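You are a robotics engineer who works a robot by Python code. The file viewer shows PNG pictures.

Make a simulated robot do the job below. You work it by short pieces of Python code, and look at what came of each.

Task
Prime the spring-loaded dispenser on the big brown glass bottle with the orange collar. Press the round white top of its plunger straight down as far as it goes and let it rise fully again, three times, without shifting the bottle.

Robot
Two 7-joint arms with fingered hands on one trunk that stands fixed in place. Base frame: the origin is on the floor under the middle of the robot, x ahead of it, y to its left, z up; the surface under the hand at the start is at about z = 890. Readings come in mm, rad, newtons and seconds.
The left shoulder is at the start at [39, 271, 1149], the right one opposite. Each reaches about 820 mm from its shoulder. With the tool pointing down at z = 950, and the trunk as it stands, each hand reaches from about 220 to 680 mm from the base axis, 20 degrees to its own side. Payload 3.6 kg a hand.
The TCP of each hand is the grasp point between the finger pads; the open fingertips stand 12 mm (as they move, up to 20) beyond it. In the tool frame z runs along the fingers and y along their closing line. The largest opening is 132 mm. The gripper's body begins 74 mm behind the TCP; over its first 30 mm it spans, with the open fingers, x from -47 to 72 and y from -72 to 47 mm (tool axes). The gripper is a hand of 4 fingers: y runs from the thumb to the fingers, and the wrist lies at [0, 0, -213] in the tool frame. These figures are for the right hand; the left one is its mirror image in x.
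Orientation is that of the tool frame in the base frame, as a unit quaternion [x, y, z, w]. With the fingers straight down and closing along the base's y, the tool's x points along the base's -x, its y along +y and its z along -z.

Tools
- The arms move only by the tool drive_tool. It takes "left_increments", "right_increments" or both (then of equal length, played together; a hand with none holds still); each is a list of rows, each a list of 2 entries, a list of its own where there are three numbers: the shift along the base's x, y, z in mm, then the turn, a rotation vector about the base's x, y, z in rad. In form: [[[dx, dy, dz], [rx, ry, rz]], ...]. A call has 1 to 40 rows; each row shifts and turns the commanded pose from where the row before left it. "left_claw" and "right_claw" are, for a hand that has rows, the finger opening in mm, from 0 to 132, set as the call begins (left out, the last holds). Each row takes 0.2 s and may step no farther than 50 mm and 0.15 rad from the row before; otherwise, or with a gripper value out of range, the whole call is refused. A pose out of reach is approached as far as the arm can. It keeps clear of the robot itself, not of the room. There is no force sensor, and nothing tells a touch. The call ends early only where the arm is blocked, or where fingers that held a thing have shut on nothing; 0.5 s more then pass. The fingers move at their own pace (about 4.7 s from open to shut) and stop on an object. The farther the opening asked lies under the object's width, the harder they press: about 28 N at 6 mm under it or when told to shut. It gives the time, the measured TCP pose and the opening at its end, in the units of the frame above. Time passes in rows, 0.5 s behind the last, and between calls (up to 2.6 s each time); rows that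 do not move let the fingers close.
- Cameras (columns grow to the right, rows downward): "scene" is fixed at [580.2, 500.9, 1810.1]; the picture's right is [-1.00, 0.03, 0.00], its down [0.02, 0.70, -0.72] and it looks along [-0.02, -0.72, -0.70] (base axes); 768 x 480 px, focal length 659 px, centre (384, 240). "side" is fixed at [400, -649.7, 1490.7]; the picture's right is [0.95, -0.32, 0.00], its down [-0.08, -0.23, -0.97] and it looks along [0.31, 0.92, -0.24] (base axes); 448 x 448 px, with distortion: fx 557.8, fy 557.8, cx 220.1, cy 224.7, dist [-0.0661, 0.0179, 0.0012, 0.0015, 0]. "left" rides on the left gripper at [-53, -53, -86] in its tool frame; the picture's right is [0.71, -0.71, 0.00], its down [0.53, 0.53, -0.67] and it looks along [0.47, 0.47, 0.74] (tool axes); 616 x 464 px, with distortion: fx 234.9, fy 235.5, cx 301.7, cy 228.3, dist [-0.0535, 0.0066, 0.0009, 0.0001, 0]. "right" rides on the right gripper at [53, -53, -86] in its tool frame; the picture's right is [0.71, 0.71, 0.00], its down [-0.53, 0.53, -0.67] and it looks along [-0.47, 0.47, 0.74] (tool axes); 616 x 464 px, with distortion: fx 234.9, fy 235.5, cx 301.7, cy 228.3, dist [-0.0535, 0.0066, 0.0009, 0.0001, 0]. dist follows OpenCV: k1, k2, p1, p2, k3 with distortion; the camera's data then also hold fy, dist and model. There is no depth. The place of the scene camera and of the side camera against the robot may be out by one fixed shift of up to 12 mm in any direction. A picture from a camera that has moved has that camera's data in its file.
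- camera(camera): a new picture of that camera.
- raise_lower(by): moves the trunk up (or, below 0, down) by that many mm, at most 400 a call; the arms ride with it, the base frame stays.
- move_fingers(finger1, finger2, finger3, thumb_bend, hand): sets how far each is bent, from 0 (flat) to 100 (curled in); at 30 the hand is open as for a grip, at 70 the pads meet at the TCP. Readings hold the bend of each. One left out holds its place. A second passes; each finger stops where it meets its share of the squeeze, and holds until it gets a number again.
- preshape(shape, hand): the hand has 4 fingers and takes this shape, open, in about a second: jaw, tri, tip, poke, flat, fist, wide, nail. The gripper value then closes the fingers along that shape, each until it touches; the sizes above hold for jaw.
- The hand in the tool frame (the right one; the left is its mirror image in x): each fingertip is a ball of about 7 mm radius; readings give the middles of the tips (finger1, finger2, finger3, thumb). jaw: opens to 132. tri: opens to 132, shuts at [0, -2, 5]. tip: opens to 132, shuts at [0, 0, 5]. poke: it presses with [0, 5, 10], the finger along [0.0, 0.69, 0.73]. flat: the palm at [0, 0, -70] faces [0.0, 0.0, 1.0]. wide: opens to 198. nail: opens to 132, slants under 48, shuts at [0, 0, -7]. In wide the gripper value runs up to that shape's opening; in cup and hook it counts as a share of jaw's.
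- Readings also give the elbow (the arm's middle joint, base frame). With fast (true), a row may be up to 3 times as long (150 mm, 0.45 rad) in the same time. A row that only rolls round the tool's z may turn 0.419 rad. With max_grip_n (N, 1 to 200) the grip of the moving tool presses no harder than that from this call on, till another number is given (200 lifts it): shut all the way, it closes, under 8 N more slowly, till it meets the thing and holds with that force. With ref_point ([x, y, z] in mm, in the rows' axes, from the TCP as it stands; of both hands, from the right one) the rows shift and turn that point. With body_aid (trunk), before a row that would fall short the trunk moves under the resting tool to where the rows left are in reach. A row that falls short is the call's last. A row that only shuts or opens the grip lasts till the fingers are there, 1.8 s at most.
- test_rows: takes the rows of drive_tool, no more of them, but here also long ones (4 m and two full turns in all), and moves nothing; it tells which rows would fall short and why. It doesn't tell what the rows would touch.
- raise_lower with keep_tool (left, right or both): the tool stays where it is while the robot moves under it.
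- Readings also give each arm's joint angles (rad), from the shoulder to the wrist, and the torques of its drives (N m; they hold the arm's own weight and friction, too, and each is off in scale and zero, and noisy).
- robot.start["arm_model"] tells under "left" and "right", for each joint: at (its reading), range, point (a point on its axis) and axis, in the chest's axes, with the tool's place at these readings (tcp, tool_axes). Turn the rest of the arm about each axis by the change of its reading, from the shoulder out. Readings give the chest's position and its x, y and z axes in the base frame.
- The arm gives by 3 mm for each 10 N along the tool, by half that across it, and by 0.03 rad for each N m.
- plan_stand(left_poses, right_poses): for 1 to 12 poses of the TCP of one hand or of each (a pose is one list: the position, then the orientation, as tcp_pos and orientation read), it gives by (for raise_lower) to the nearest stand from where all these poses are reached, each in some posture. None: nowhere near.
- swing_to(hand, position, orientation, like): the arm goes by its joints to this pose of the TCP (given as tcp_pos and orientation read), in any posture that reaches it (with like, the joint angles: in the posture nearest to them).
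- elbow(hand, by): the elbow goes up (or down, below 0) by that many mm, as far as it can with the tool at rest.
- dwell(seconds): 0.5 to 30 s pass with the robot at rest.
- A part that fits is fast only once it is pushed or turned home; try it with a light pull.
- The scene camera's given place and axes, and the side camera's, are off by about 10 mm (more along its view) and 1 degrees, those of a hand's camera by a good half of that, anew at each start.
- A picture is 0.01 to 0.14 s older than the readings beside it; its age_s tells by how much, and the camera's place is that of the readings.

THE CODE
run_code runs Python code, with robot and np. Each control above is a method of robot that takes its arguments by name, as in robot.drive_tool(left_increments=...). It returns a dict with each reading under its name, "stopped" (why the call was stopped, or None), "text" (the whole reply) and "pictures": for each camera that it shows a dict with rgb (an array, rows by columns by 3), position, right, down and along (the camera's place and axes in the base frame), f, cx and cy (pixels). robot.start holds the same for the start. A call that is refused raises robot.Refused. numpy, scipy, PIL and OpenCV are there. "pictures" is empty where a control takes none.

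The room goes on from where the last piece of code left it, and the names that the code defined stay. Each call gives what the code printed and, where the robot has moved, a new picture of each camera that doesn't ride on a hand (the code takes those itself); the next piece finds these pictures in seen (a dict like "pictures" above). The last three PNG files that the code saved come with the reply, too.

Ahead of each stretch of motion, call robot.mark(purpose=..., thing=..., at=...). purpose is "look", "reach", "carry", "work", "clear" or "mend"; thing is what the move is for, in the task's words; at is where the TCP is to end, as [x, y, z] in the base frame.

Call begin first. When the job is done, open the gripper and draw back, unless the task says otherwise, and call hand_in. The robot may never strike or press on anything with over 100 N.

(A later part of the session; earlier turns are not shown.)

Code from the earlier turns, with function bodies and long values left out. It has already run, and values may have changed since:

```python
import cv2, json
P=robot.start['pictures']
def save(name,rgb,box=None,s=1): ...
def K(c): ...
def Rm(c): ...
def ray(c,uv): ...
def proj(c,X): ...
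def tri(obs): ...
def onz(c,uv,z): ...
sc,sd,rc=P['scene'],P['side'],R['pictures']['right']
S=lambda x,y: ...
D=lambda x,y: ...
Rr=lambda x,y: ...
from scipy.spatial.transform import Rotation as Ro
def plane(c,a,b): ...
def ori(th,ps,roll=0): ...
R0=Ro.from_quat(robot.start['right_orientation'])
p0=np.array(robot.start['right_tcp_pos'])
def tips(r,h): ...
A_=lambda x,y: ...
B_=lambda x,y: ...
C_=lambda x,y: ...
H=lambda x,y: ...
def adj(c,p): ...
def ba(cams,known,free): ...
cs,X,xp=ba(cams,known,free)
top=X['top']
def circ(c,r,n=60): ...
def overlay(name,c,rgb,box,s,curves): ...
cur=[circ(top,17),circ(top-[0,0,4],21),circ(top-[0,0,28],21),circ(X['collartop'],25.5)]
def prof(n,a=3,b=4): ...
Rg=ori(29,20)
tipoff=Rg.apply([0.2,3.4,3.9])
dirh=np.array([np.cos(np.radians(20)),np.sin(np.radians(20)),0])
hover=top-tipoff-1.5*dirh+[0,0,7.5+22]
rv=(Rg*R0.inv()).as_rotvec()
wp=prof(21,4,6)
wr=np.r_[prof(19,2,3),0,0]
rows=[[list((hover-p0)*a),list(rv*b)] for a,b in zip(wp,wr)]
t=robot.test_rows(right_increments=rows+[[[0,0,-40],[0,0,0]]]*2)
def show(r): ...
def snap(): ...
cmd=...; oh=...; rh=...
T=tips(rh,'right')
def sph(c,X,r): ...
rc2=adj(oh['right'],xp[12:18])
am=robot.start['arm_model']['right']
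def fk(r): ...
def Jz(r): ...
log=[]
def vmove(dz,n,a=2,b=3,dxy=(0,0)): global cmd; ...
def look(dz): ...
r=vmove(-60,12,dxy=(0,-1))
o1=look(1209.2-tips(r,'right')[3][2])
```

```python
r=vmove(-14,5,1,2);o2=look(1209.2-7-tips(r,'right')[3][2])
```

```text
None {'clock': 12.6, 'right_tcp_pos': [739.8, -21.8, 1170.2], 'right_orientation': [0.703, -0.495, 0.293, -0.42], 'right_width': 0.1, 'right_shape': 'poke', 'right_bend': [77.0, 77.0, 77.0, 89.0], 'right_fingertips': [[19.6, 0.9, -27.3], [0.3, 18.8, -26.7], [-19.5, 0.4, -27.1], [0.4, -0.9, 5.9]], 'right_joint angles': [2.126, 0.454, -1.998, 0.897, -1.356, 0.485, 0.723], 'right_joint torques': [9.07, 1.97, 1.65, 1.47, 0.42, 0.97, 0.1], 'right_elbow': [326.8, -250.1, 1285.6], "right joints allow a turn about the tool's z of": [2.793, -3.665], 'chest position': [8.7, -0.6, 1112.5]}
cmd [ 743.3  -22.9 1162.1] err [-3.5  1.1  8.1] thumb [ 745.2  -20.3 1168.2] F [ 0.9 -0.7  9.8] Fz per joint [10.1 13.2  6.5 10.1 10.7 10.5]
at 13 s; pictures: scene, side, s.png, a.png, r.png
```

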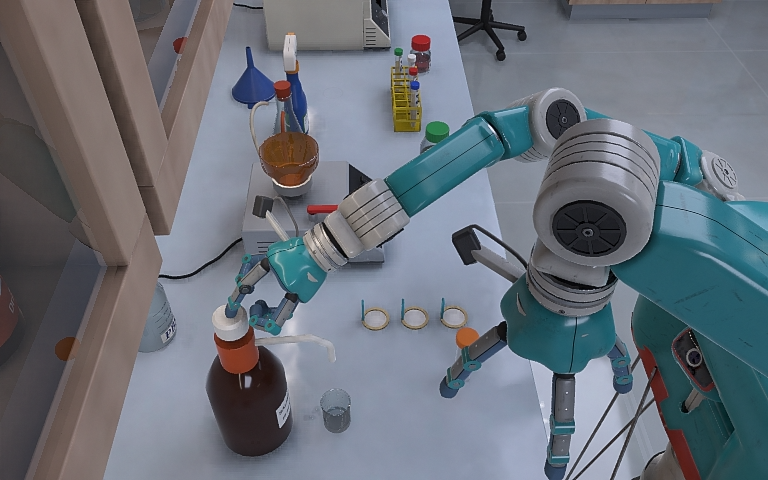

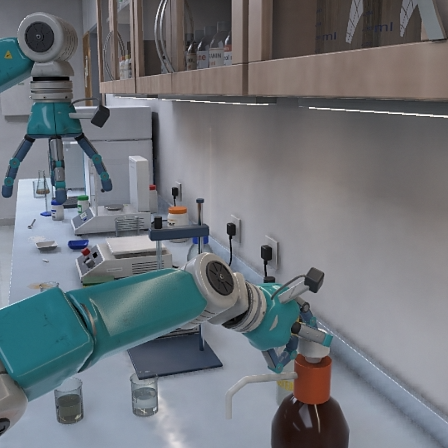

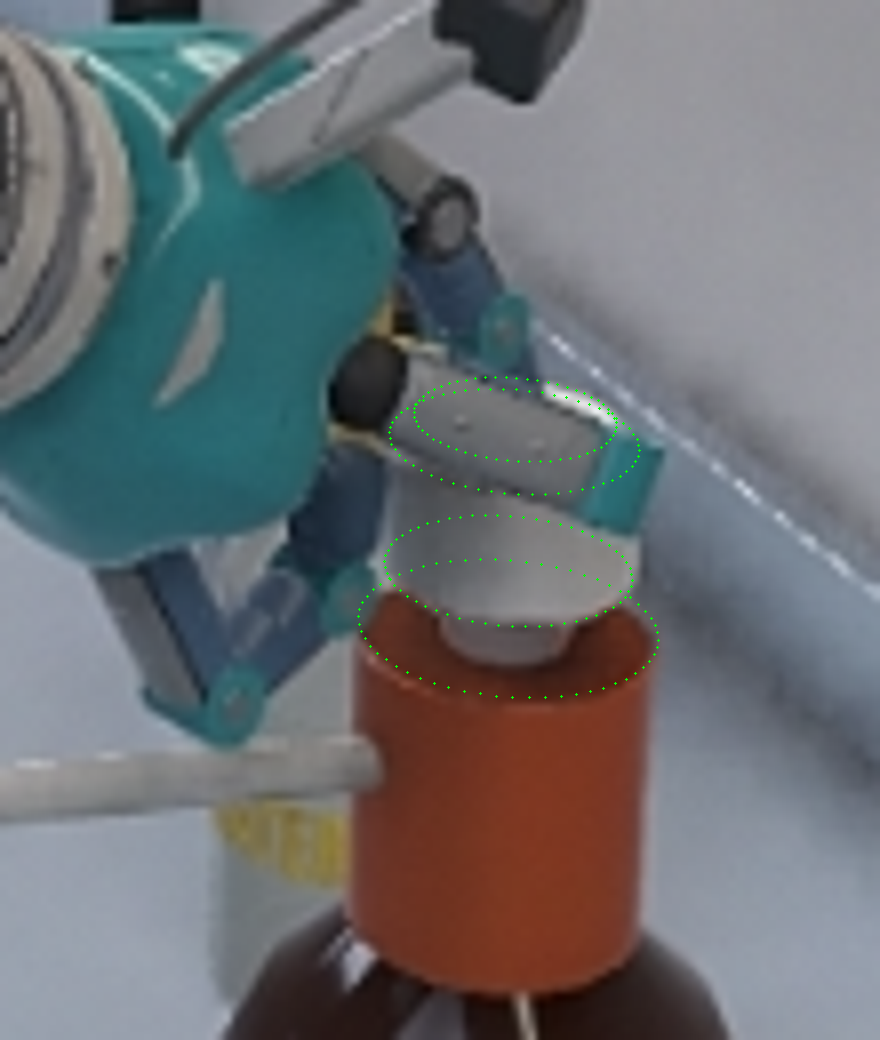

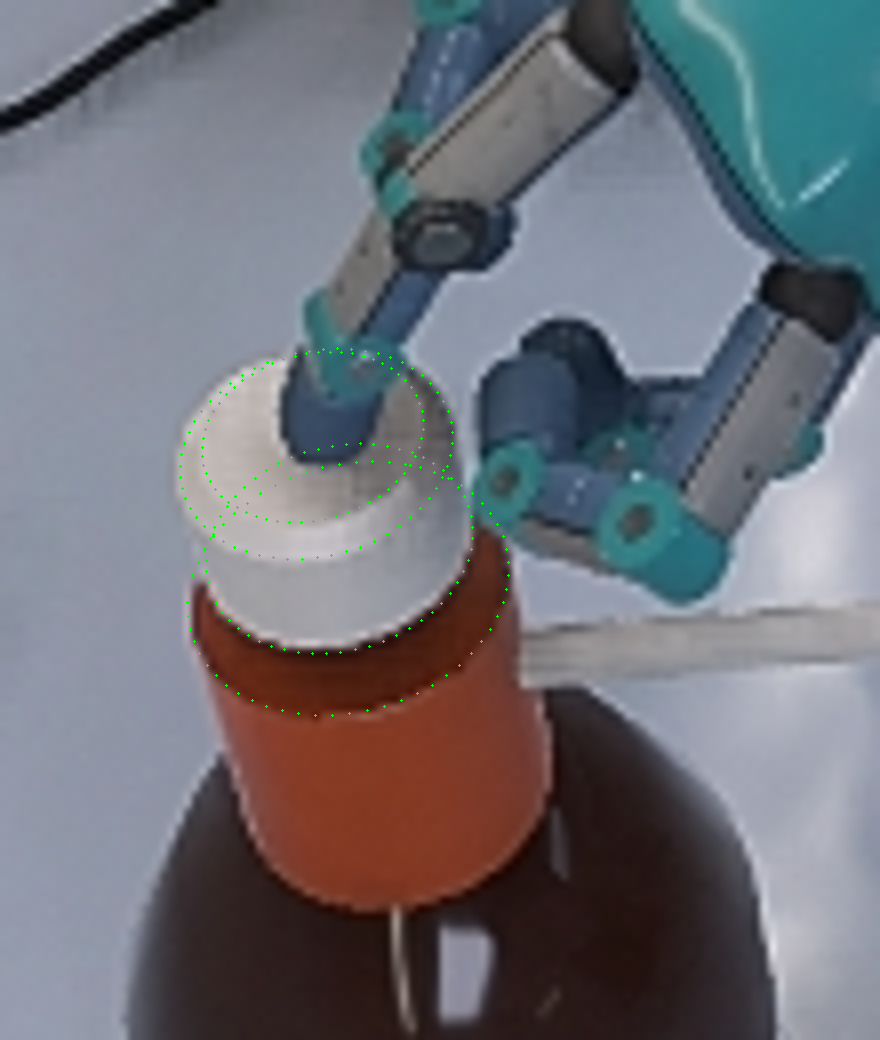

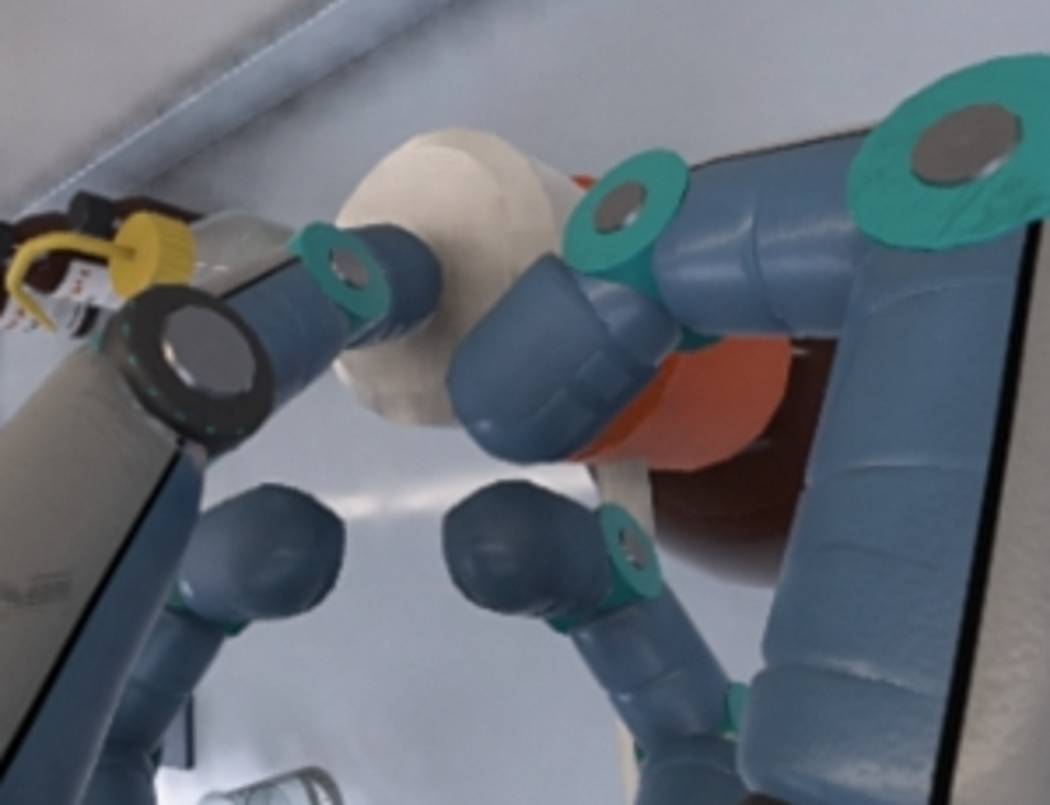

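```python
r=vmove(-6,3,1,1);o3=look(34)
def edge(o):
    g=o['scene']['rgb'].astype(float)[320:352,227:232,2].mean(1);return g.round(0)
for o in(oh,o1,o2,o3):print(edge(o))
```

```text
None {'clock': 13.7, 'right_tcp_pos': [740.2, -23.7, 1170.3], 'right_orientation': [0.7, -0.493, 0.294, -0.424], 'right_width': 0.1, 'right_shape': 'poke', 'right_bend': [77.0, 77.0, 77.0, 89.0], 'right_fingertips': [[19.6, 0.9, -27.3], [0.3, 18.8, -26.7], [-19.5, 0.4, -27.1], [0.0, -1.3, 6.5]], 'right_joint angles': [2.129, 0.457, -2.012, 0.913, -1.372, 0.468, 0.749], 'right_joint torques': [5.01, 0.05, 0.37, 3.1, 0.72, 1.69, 0.16], 'right_elbow': [325.7, -252.0, 1285.7], "right joints allow a turn about the tool's z of": [2.793, -3.665], 'chest position': [8.4, -1.1, 1111.8]}
cmd [ 743.3  -22.9 1156.1] err [-3.1 -0.8 14.2] thumb [ 746.2  -21.5 1168.4] F [-1.2 -1.3 15.6] Fz per joint [16.  19.6 12.5 14.6 15.9 15.9]
[167. 169. 171. 150. 105. 109. 109. 114. 121. 123. 122. 119. 114. 113.
 112. 111. 109. 110. 102.  66.  50.  50.  48.  47.  46.  45.  46.  44.
  42.  45.  37.  36.]
[151. 185. 193. 192. 192. 192. 166. 172. 171. 171. 171. 171. 171. 170.
 170. 173. 168.  65.  67.  58.  26.  22.  20.  22.  22.  23.  22.  21.
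  19.  31.  40.  38.]
[141. 146. 145. 153. 159. 176. 197. 195. 195. 200. 169. 165. 167. 166.
 167. 167. 167. 168. 167. 169. 183.  29.  14.  20.  16.  17.  20.  17.
  17.  28.  41.  38.]
[141. 150. 150. 155. 163. 177. 196. 195. 195. 201. 169. 165. 168. 169.
 168. 168. 168. 167. 167. 169. 184.  30.  15.  20.  15.  16.  19.  16.
  16.  28.  41.  38.]
at 14 s; pictures: scene, side, s.png, a.png, r.png
```

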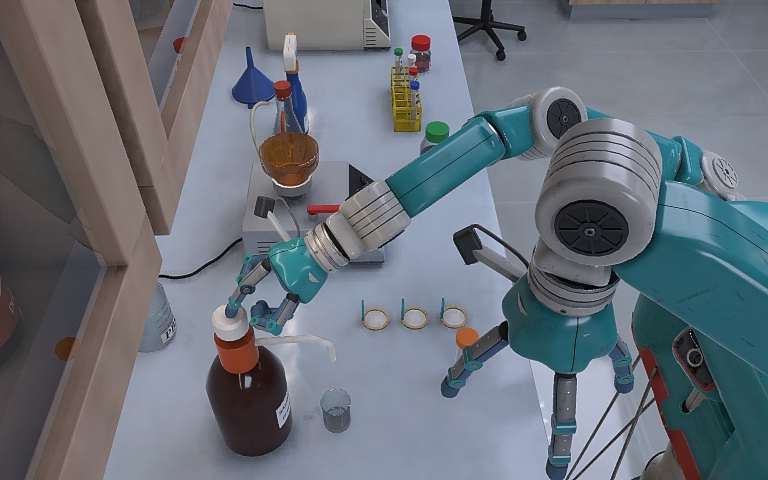

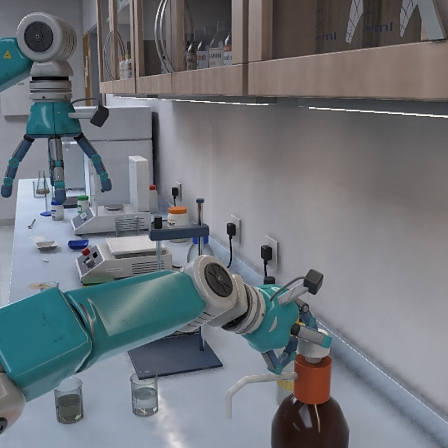

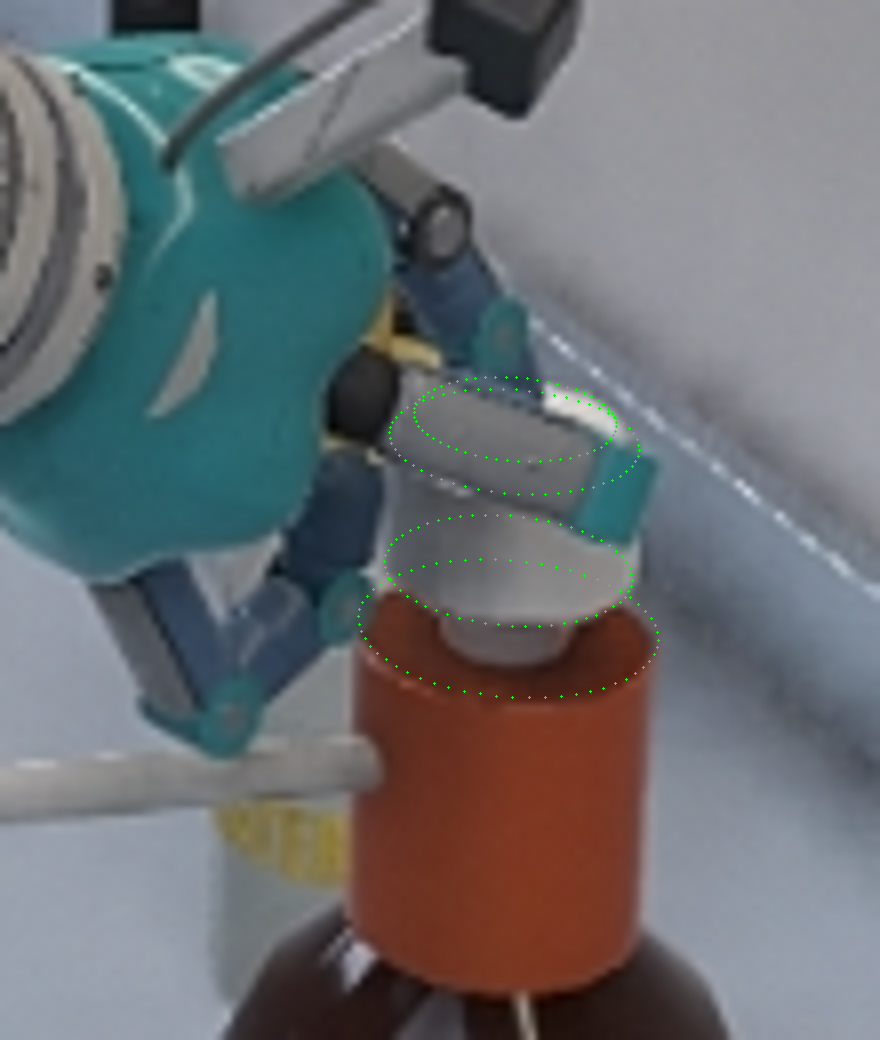

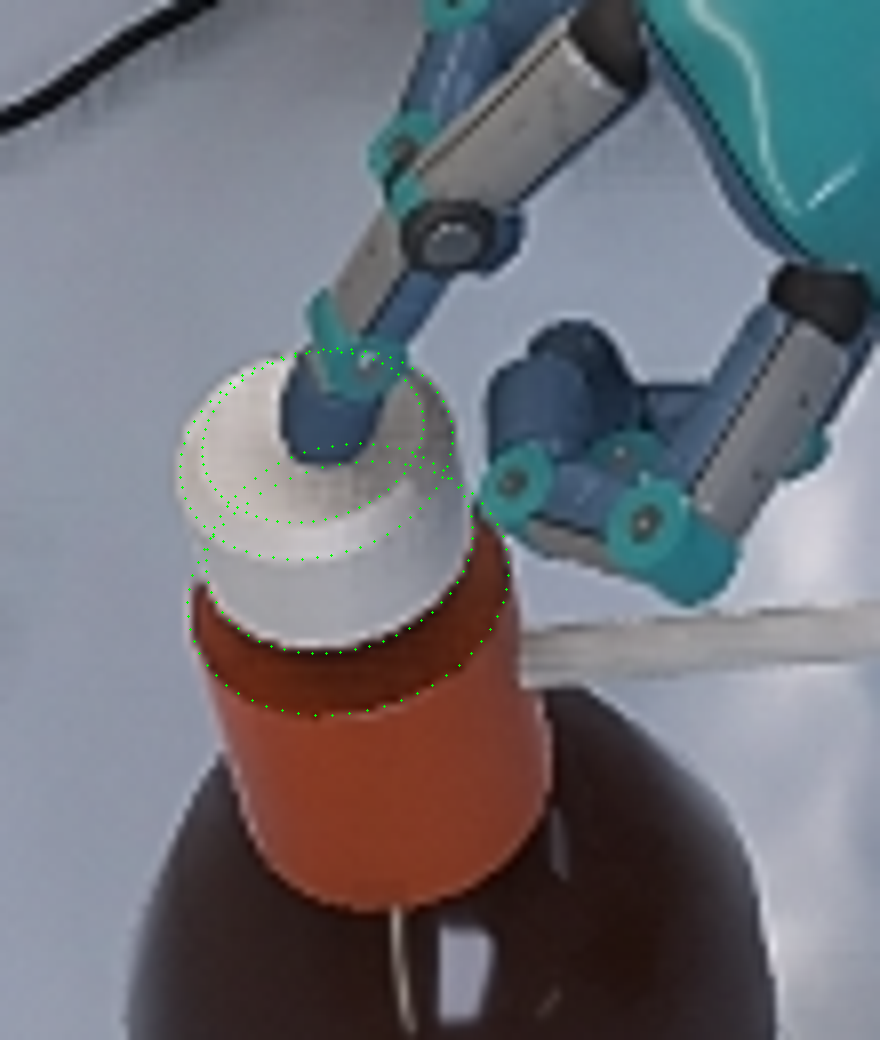

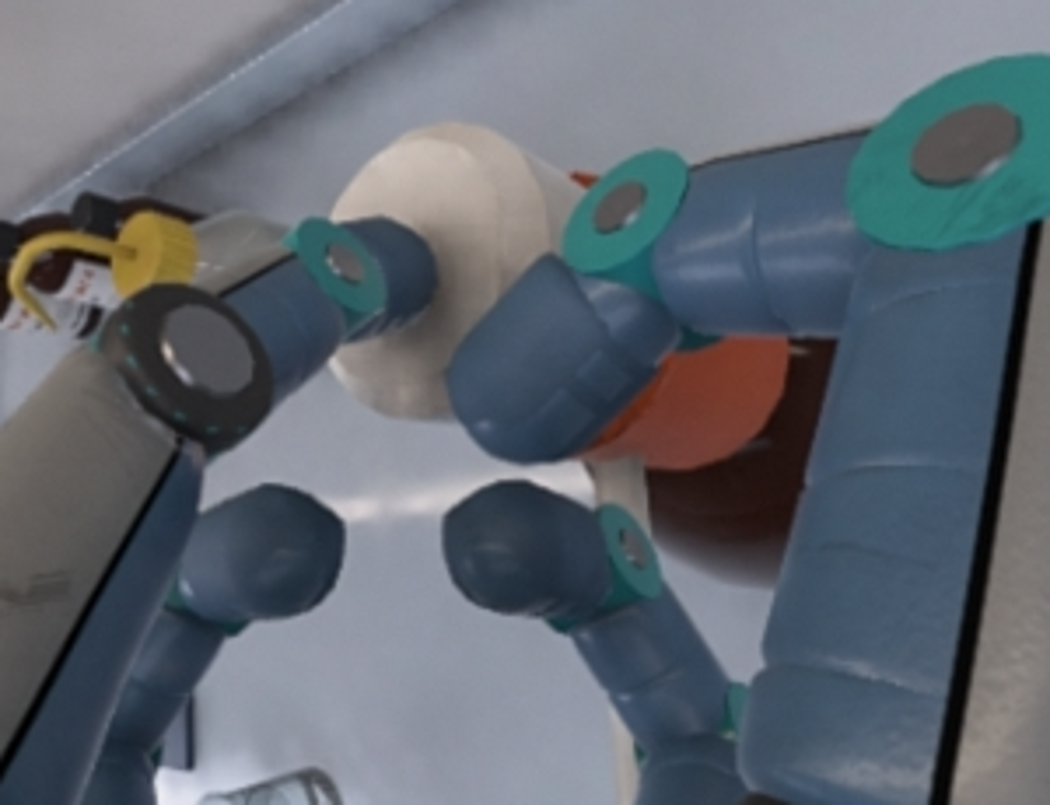

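```python
robot.mark(purpose='work',thing='round white top of the plunger',at=[743,-23,1220])
r=vmove(64,10);o4=look(0)
for o in(oh,o4):print(edge(o))
```

```text
None {'clock': 16.1, 'right_tcp_pos': [742.9, -23.0, 1221.4], 'right_orientation': [0.705, -0.496, 0.289, -0.417], 'right_width': 0.1, 'right_shape': 'poke', 'right_bend': [77.0, 77.0, 77.0, 90.0], 'right_fingertips': [[19.6, 0.9, -27.3], [0.3, 18.8, -26.7], [-19.5, 0.4, -27.1], [-0.5, -0.2, 4.2]], 'right_joint angles': [2.131, 0.431, -1.864, 0.726, -1.243, 0.641, 0.492], 'right_joint torques': [16.25, 5.27, 3.29, -2.19, -0.19, -0.5, 0.07], 'right_elbow': [323.0, -240.1, 1286.2], "right joints allow a turn about the tool's z of": [2.793, -3.491], 'chest position': [10.4, -0.9, 1112.1]}
cmd [ 743.3  -22.9 1220.1] err [-0.4 -0.1  1.3] thumb [ 746.3  -21.2 1219.5] F [ 0.4 -0.3 -0.3] Fz per joint [-0.5  2.1 -1.3 -0.3  0.   0.1]
[167. 169. 171. 150. 105. 109. 109. 114. 121. 123. 122. 119. 114. 113.
 112. 111. 109. 110. 102.  66.  50.  50.  48.  47.  46.  45.  46.  44.
  42.  45.  37.  36.]
[166. 167. 171. 150. 105. 110. 109. 113. 121. 123. 123. 119. 114. 112.
 111. 111. 110. 110. 102.  66.  50.  49.  47.  46.  45.  45.  44.  43.
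  41.  44.  37.  37.]
at 16 s; pictures: scene, side, s.png, a.png, r.png
```

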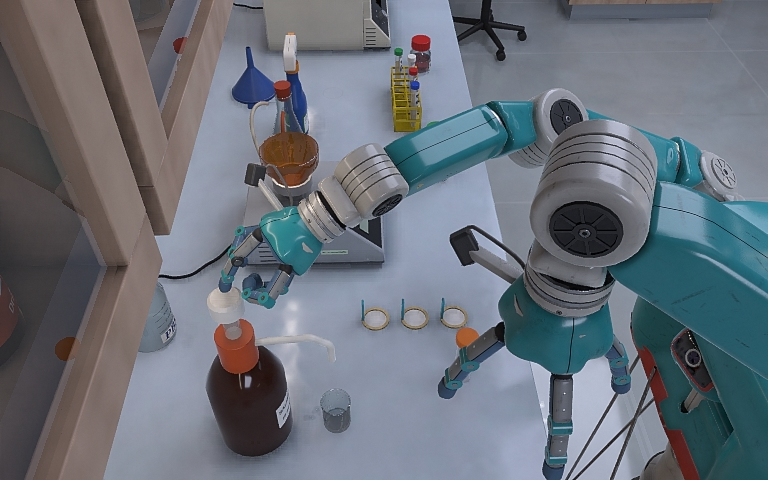

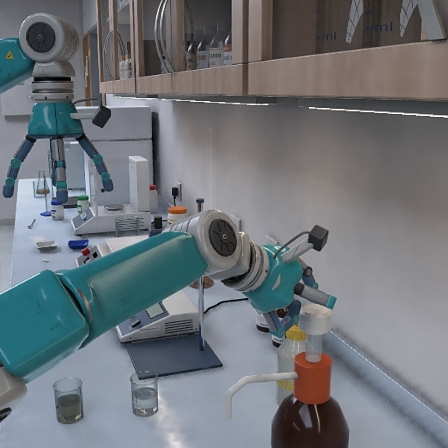

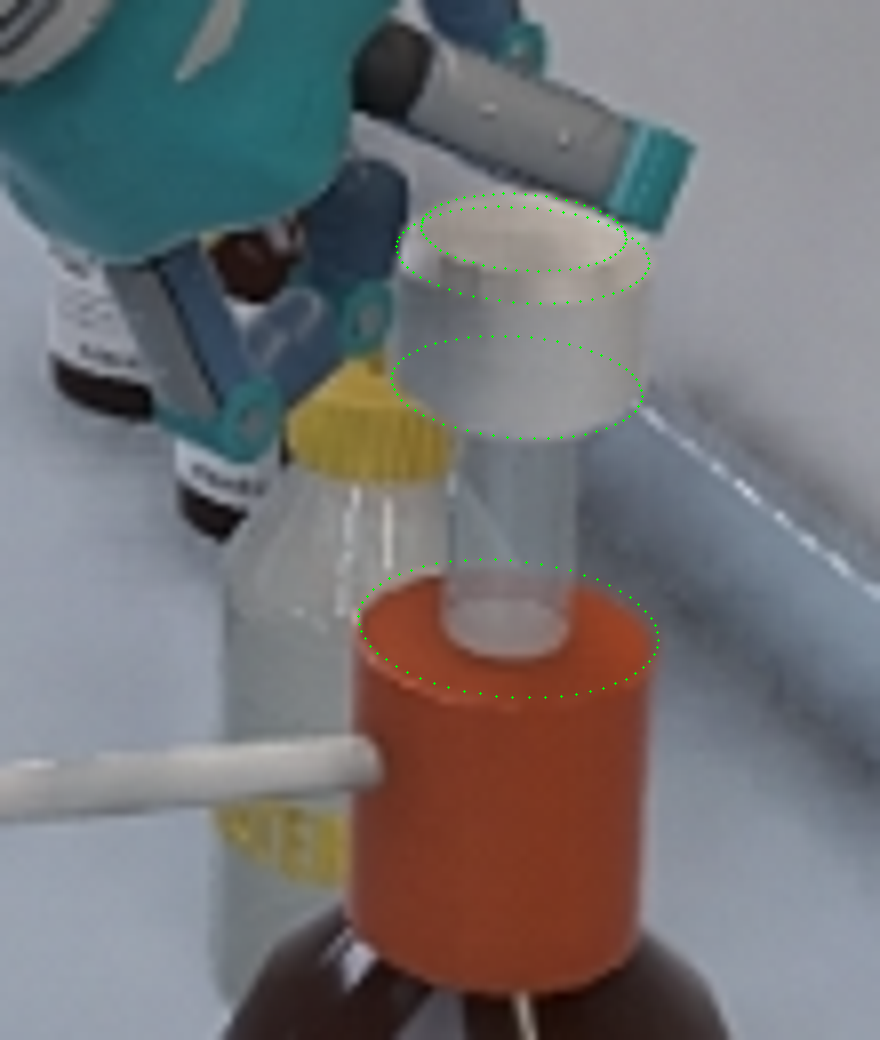

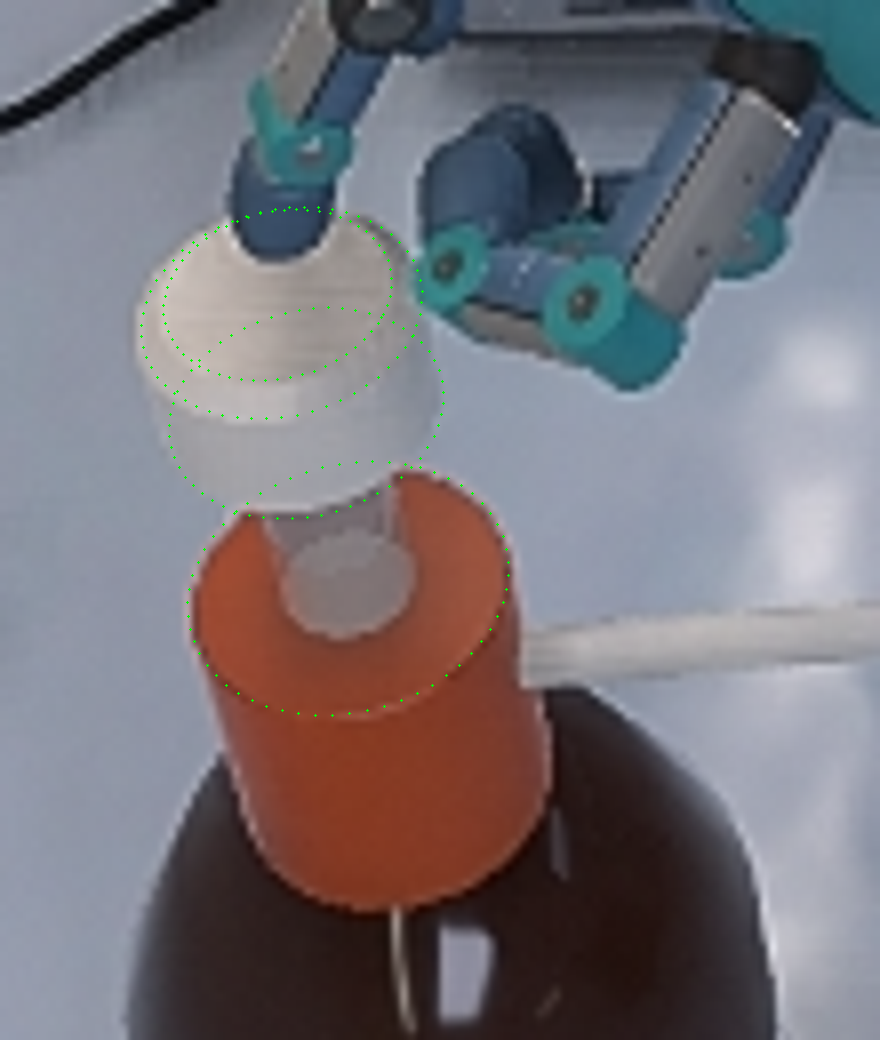

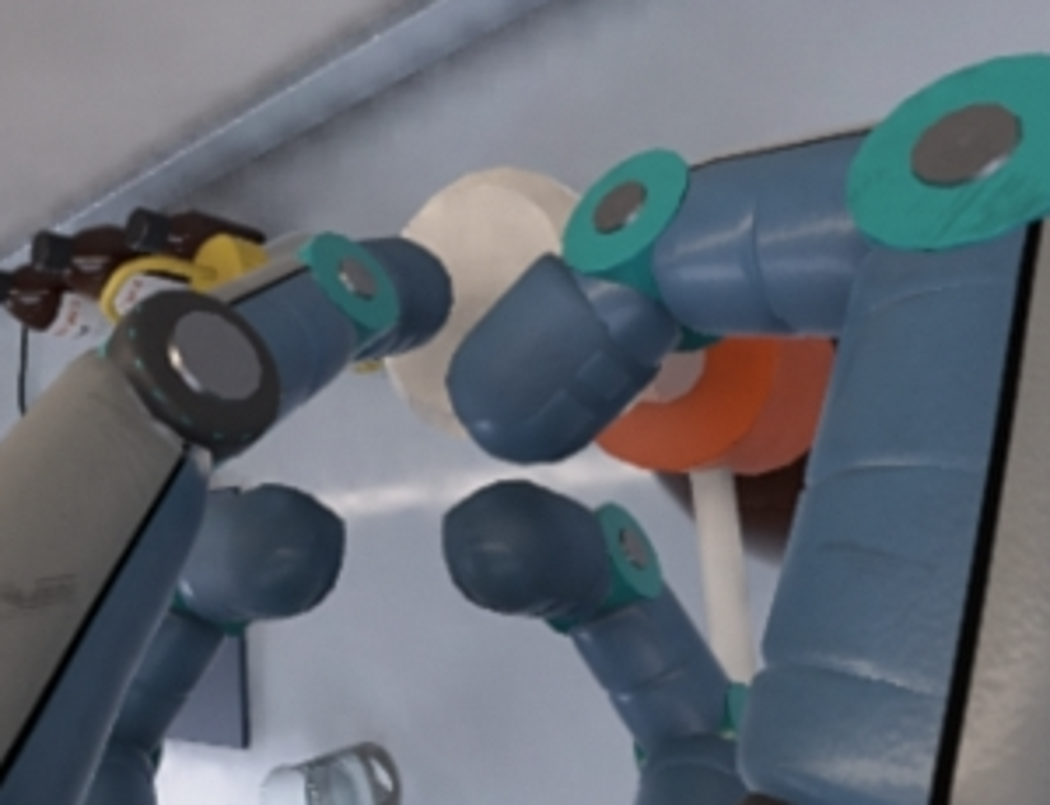

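```python
def grab(): return {k:robot.camera(camera=k)['pictures'][k] for k in('side','scene')}
shots=[]
for dz,ref in((-61,o3),(61,o4),(-61,o3),(61,o4)):
    robot.mark(purpose='work',thing='round white top of the plunger',at=list(cmd+[0,0,dz]))
    r=vmove(dz,11 if dz<0 else 10);o=grab();shots.append(o)
    e=np.abs(edge(o)-edge(ref)).max();print('edge diff',e,edge(o))
    if r['stopped'] or e>22: print('HALT');break
save('s.png',np.hstack([o['side']['rgb'][280:420,270:350] for o in shots]),None,5)
save('a.png',np.hstack([o['scene']['rgb'][260:470,195:300] for o in shots]),None,4)
```

```text
None {'clock': 18.8, 'right_tcp_pos': [738.5, -22.5, 1169.7], 'right_orientation': [0.702, -0.494, 0.293, -0.422], 'right_width': 0.1, 'right_shape': 'poke', 'right_bend': [77.0, 77.0, 77.0, 87.0], 'right_fingertips': [[19.6, 0.9, -27.3], [0.3, 18.8, -26.7], [-19.5, 0.4, -27.1], [0.5, -2.8, 6.8]], 'right_joint angles': [2.14, 0.457, -2.03, 0.92, -1.349, 0.464, 0.744], 'right_joint torques': [8.18, 1.97, 1.27, 0.48, 0.42, 1.04, 0.04], 'right_elbow': [322.0, -249.2, 1289.8], "right joints allow a turn about the tool's z of": [2.793, -3.665], 'chest position': [8.8, 0.4, 1112.4]}
cmd [ 743.3  -22.9 1159.1] err [-4.8  0.4 10.6] thumb [ 745.5  -20.5 1169. ] F [-3.4 -1.  10.3] Fz per joint [11.4 13.1  8.4  7.1 10.8 11.2]
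edge diff 7.0 [145. 153. 152. 155. 162. 176. 198. 196. 195. 201. 171. 166. 168. 169.
 169. 169. 170. 169. 169. 170. 185.  31.  14.  19.  15.  17.  19.  16.
  12.  35.  41.  37.]
None {'clock': 21.1, 'right_tcp_pos': [740.8, -21.5, 1221.0], 'right_orientation': [0.705, -0.496, 0.291, -0.416], 'right_width': 0.1, 'right_shape': 'poke', 'right_bend': [77.0, 77.0, 77.0, 91.0], 'right_fingertips': [[19.6, 0.9, -27.3], [0.3, 18.8, -26.7], [-19.5, 0.4, -27.1], [-0.4, 0.9, 5.2]], 'right_joint angles': [2.14, 0.429, -1.881, 0.73, -1.227, 0.634, 0.492], 'right_joint torques': [15.89, 5.32, 3.15, -2.67, -0.12, -0.5, 0.07], 'right_elbow': [319.1, -239.8, 1289.1], "right joints allow a turn about the tool's z of": [2.793, -3.491], 'chest position': [10.2, -0.8, 1111.8]}
cmd [ 743.3  -22.9 1220.1] err [-2.5  1.4  0.9] thumb [ 744.5  -19.7 1217.7] F [-0.8 -0.2 -0.3] Fz per joint [ 0.1  1.9 -0.6 -1.8  1.4  0.1]
edge diff 1.0 [166. 167. 171. 150. 106. 109. 108. 114. 121. 123. 123. 119. 114. 113.
 111. 111. 111. 110. 102.  66.  50.  49.  47.  47.  46.  46.  45.  43.
  41.  45.  37.  37.]
None {'clock': 23.8, 'right_tcp_pos': [737.7, -24.0, 1170.0], 'right_orientation': [0.702, -0.494, 0.293, -0.421], 'right_width': 0.1, 'right_shape': 'poke', 'right_bend': [77.0, 77.0, 77.0, 89.0], 'right_fingertips': [[19.6, 0.9, -27.3], [0.3, 18.8, -26.7], [-19.5, 0.4, -27.1], [0.2, -2.7, 6.9]], 'right_joint angles': [2.135, 0.457, -2.016, 0.916, -1.361, 0.473, 0.745], 'right_joint torques': [7.71, 0.85, 1.33, 0.88, 0.45, 0.86, 0.02], 'right_elbow': [322.4, -247.3, 1284.2], "right joints allow a turn about the tool's z of": [2.793, -3.665], 'chest position': [8.7, -1.1, 1112.1]}
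cmd [ 743.3  -22.9 1159.1] err [-5.6 -1.1 10.9] thumb [ 744.7  -21.7 1169.1] F [-5.2 -2.8 11.4] Fz per joint [12.1 16.9  8.1  8.3 11.1  9.9]
edge diff 6.0 [143. 150. 150. 155. 162. 175. 198. 195. 196. 200. 170. 166. 168. 169.
 167. 168. 169. 168. 168. 169. 190.  31.  14.  19.  15.  16.  19.  17.
  16.  28.  41.  37.]
None {'clock': 26.1, 'right_tcp_pos': [741.1, -23.0, 1219.4], 'right_orientation': [0.705, -0.496, 0.289, -0.416], 'right_width': 0.1, 'right_shape': 'poke', 'right_bend': [77.0, 77.0, 77.0, 91.0], 'right_fingertips': [[19.6, 0.9, -27.3], [0.3, 18.8, -26.7], [-19.5, 0.4, -27.1], [-0.2, 2.3, 5.3]], 'right_joint angles': [2.135, 0.431, -1.871, 0.731, -1.239, 0.637, 0.499], 'right_joint torques': [15.95, 5.63, 3.21, -2.35, -0.17, -0.5, 0.06], 'right_elbow': [323.0, -239.4, 1286.3], "right joints allow a turn about the tool's z of": [2.793, -3.491], 'chest position': [11.3, -0.4, 1112.2]}
cmd [ 743.3  -22.9 1220.1] err [-2.2 -0.1 -0.7] thumb [ 744.3  -21.6 1214.8] F [-0.1 -0.1 -0.2] Fz per joint [-0.   0.9 -0.9 -0.8  0.4  0.1]
edge diff 1.0 [167. 168. 171. 149. 105. 109. 109. 114. 121. 124. 123. 119. 113. 113.
 111. 111. 110. 110. 101.  66.  50.  49.  47.  46.  45.  45.  45.  43.
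  42.  45.  38.  36.]
at 26 s; pictures: scene, side, s.png, a.png
```

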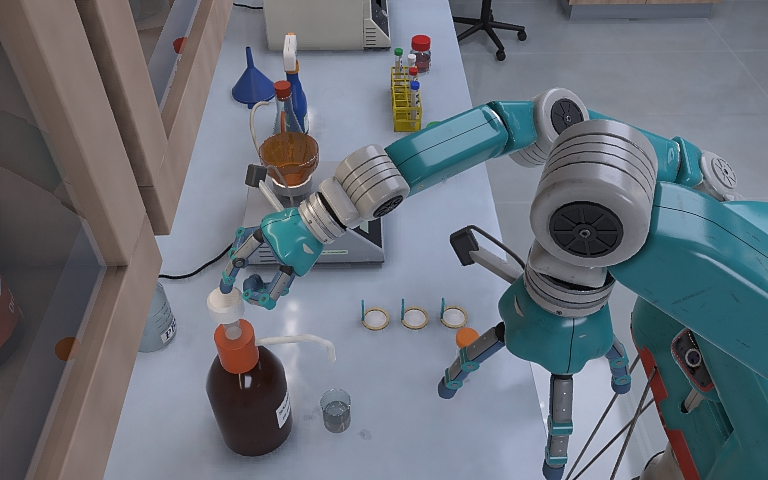

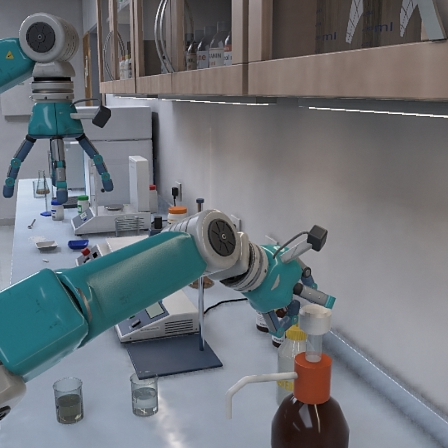

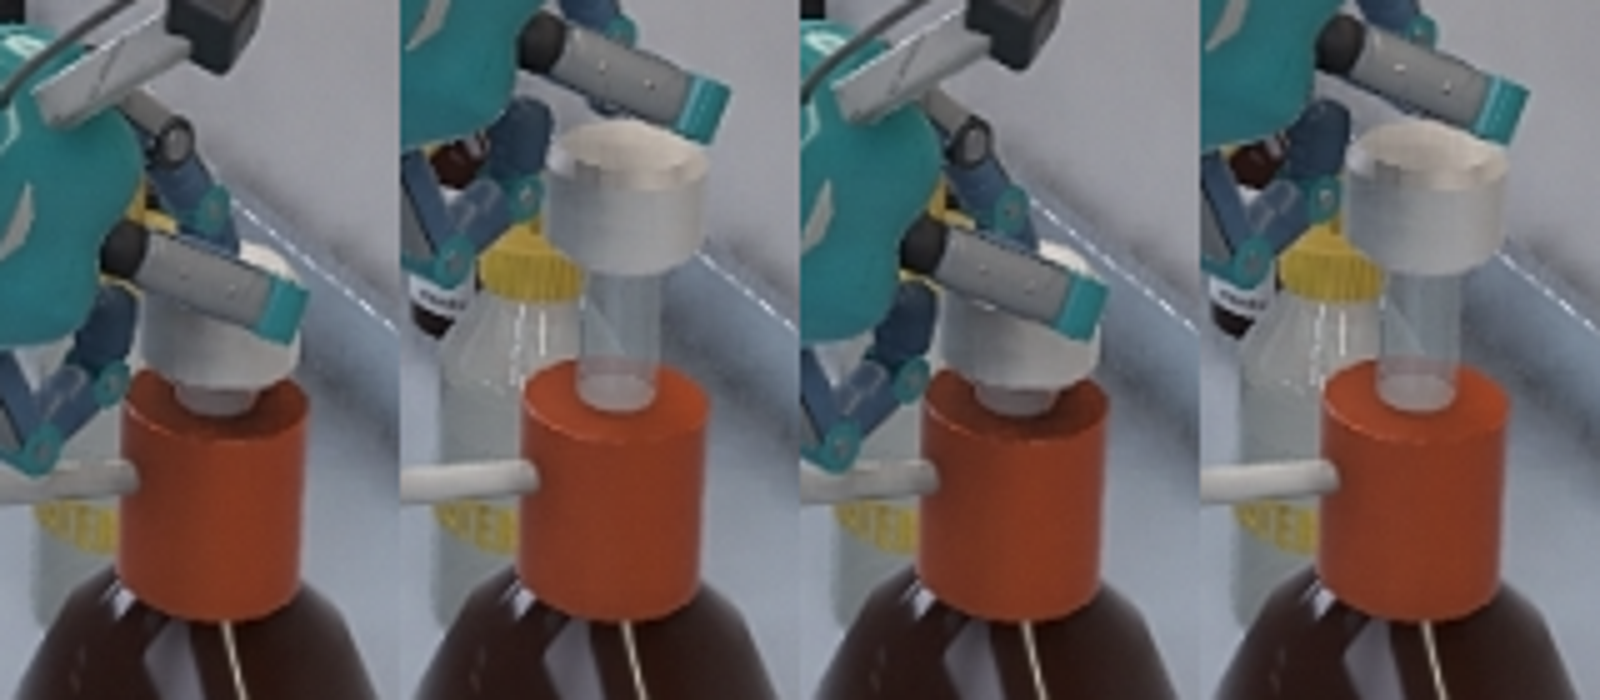

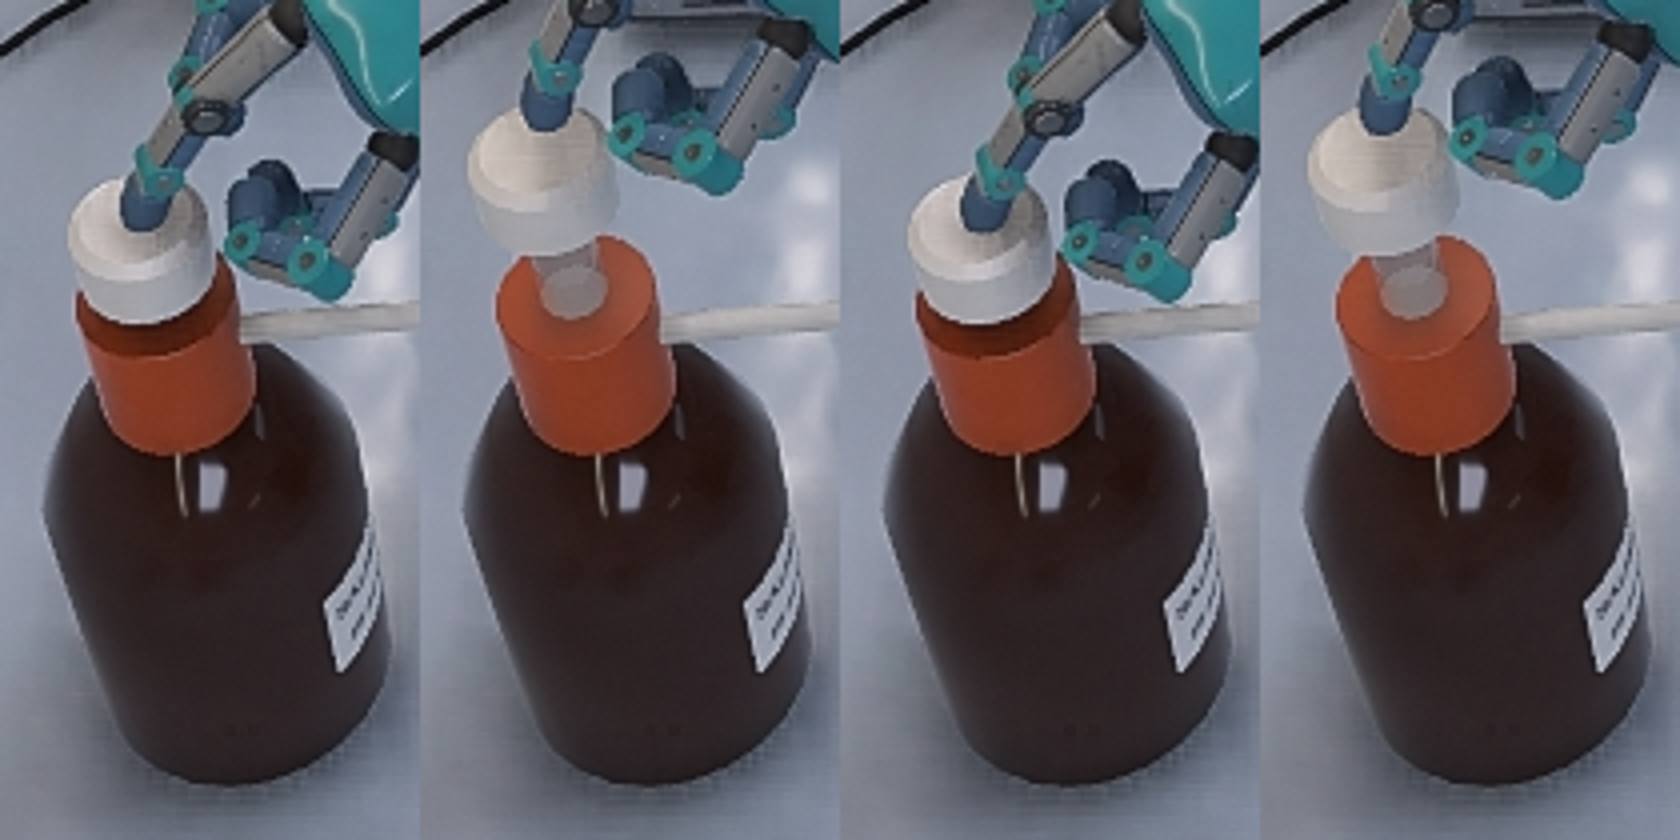

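```python
d=-150*dirh+np.array([0,0,55.])
rows=[[list(d*w),[0,0,0]] for w in prof(9,2,3)]
t=robot.test_rows(right_increments=rows);print(t['text'])
if t['text'].startswith('every row'):
    robot.mark(purpose='clear',thing='dispenser on the brown bottle',at=list(cmd+d))
    r=robot.drive_tool(right_increments=rows);show(r)
    if not r['stopped']: r=robot.preshape(shape='jaw',hand='right');show(r)
of=grab()
save('a.png',np.hstack([o['scene']['rgb'][370:460,305:390] for o in [P,o4,shots[0],shots[1],shots[2],of]]),None,3.6)
save('s.png',np.hstack([o['scene']['rgb'][270:470,190:390] for o in [P,of]]),None,4)
g=lambda o:cv2.cvtColor(o['scene']['rgb'][280:465,200:296].astype(np.uint8),cv2.COLOR_RGB2GRAY).astype(np.float32)
print(cv2.findTransformECC(g(P),g(of),np.eye(2,3,dtype=np.float32),cv2.MOTION_TRANSLATION))
```

```text
every row is in reach
right fingertips at the last pose, as now bent (base frame): [[585.0, -99.0, 1289.0], [570.0, -85.0, 1273.0], [572.0, -64.0, 1289.0], [604.0, -72.0, 1273.0]]
None {'clock': 28.3, 'right_tcp_pos': [599.6, -73.8, 1275.5], 'right_orientation': [0.704, -0.496, 0.289, -0.418], 'right_width': 0.1, 'right_shape': 'poke', 'right_bend': [77.0, 77.0, 77.0, 91.0], 'right_fingertips': [[19.6, 0.9, -27.3], [0.3, 18.8, -26.7], [-19.5, 0.4, -27.1], [0.3, -0.8, 4.6]], 'right_joint angles': [2.559, 0.852, -2.091, 1.56, -1.433, 0.586, 0.993], 'right_joint torques': [10.88, 1.8, 3.82, -3.43, -0.21, -0.21, 0.01], 'right_elbow': [218.2, -341.0, 1401.3], "right joints allow a turn about the tool's z of": [2.443, -4.014], 'chest position': [11.0, -0.5, 1112.3]}
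None {'clock': 29.2, 'right_tcp_pos': [599.9, -73.5, 1275.5], 'right_orientation': [0.704, -0.496, 0.289, -0.418], 'right_width': 130.4, 'right_shape': 'jaw', 'right_bend': [31.0, 31.0, 31.0, 31.0], 'right_fingertips': [[71.2, 1.2, 6.2], [-0.2, 70.6, 6.4], [-70.0, 0.2, 6.0], [-0.4, -71.6, 6.1]], 'right_joint angles': [2.559, 0.852, -2.089, 1.559, -1.433, 0.588, 0.991], 'right_joint torques': [11.18, 2.1, 3.7, -3.0, -0.31, -0.33, 0.08], 'right_elbow': [218.2, -341.0, 1401.3], 'chest position': [11.0, -0.5, 1112.3]}
(0.9994726198855384, array([[ 1.        ,  0.        ,  0.00959299],
       [ 0.        ,  1.        , -0.0336974 ]], dtype=float32))
at 29 s; pictures: scene, side, a.png, s.png
```

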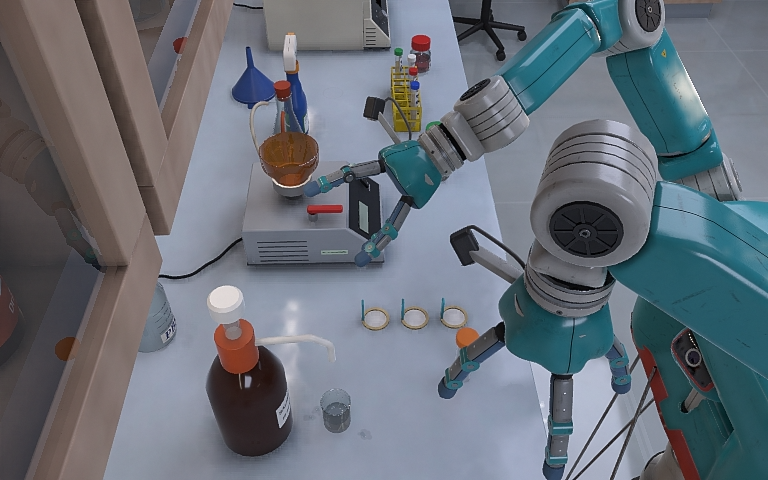

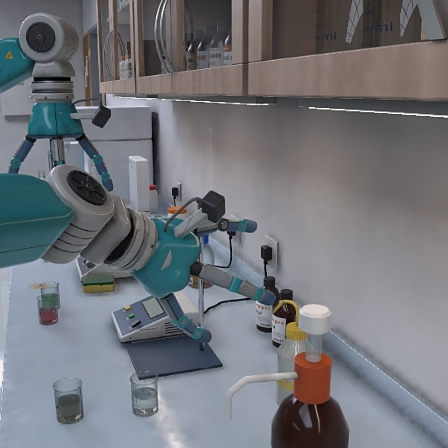

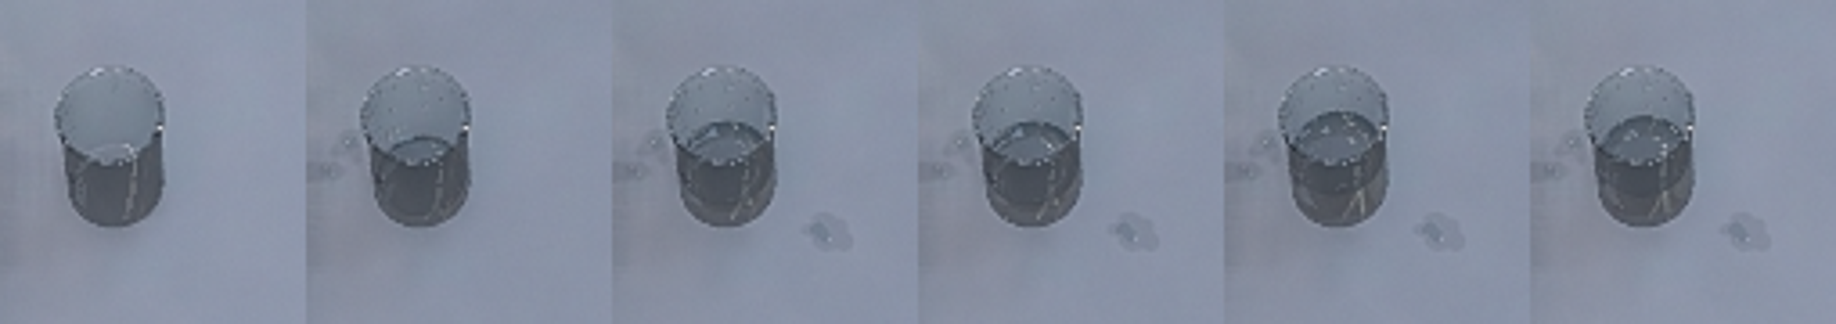

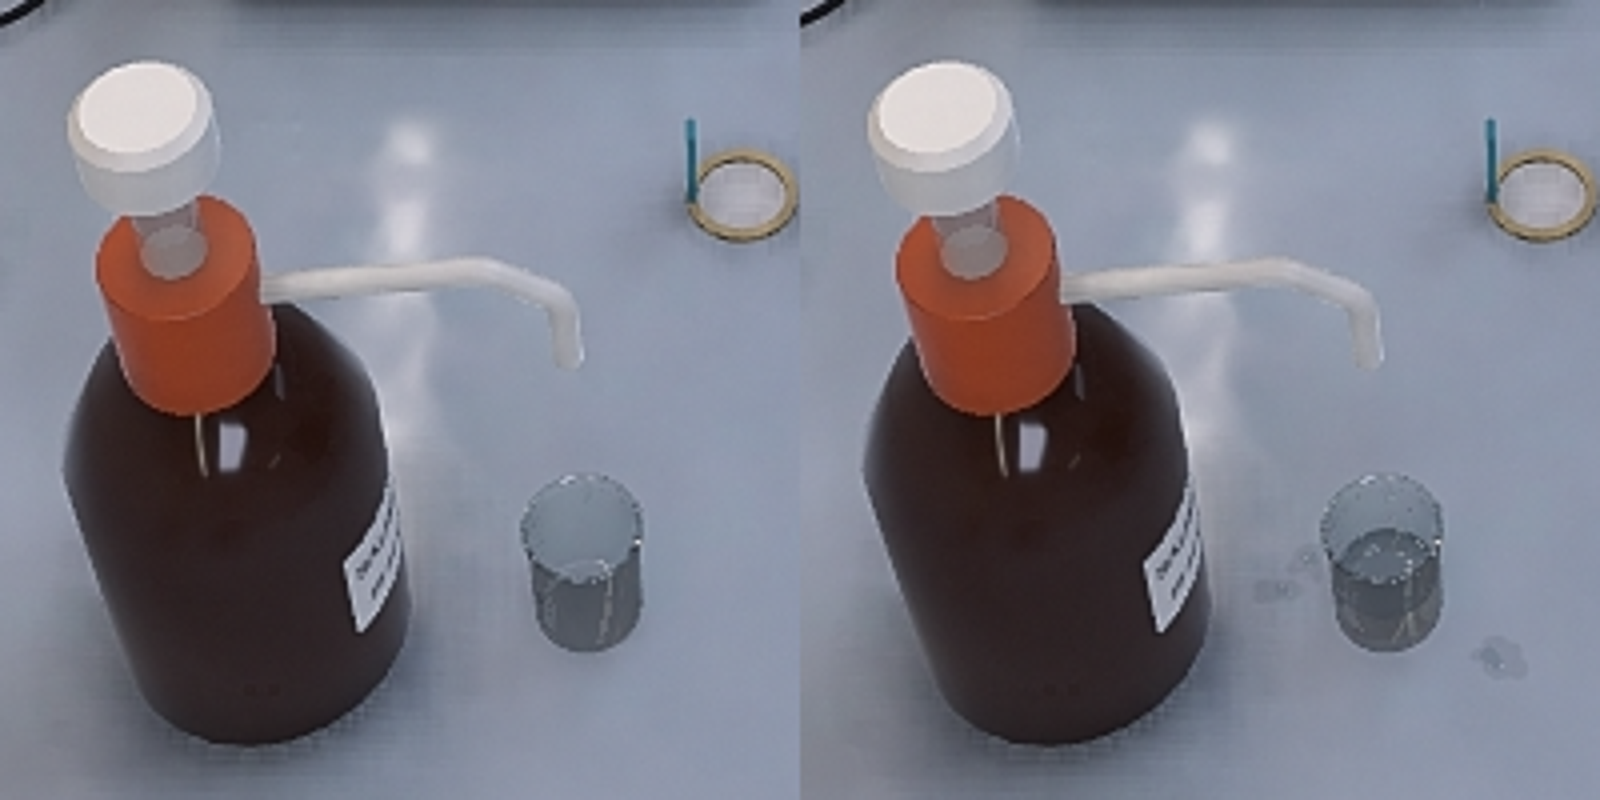

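Request:
hand_in()

```text
Handed in.
```

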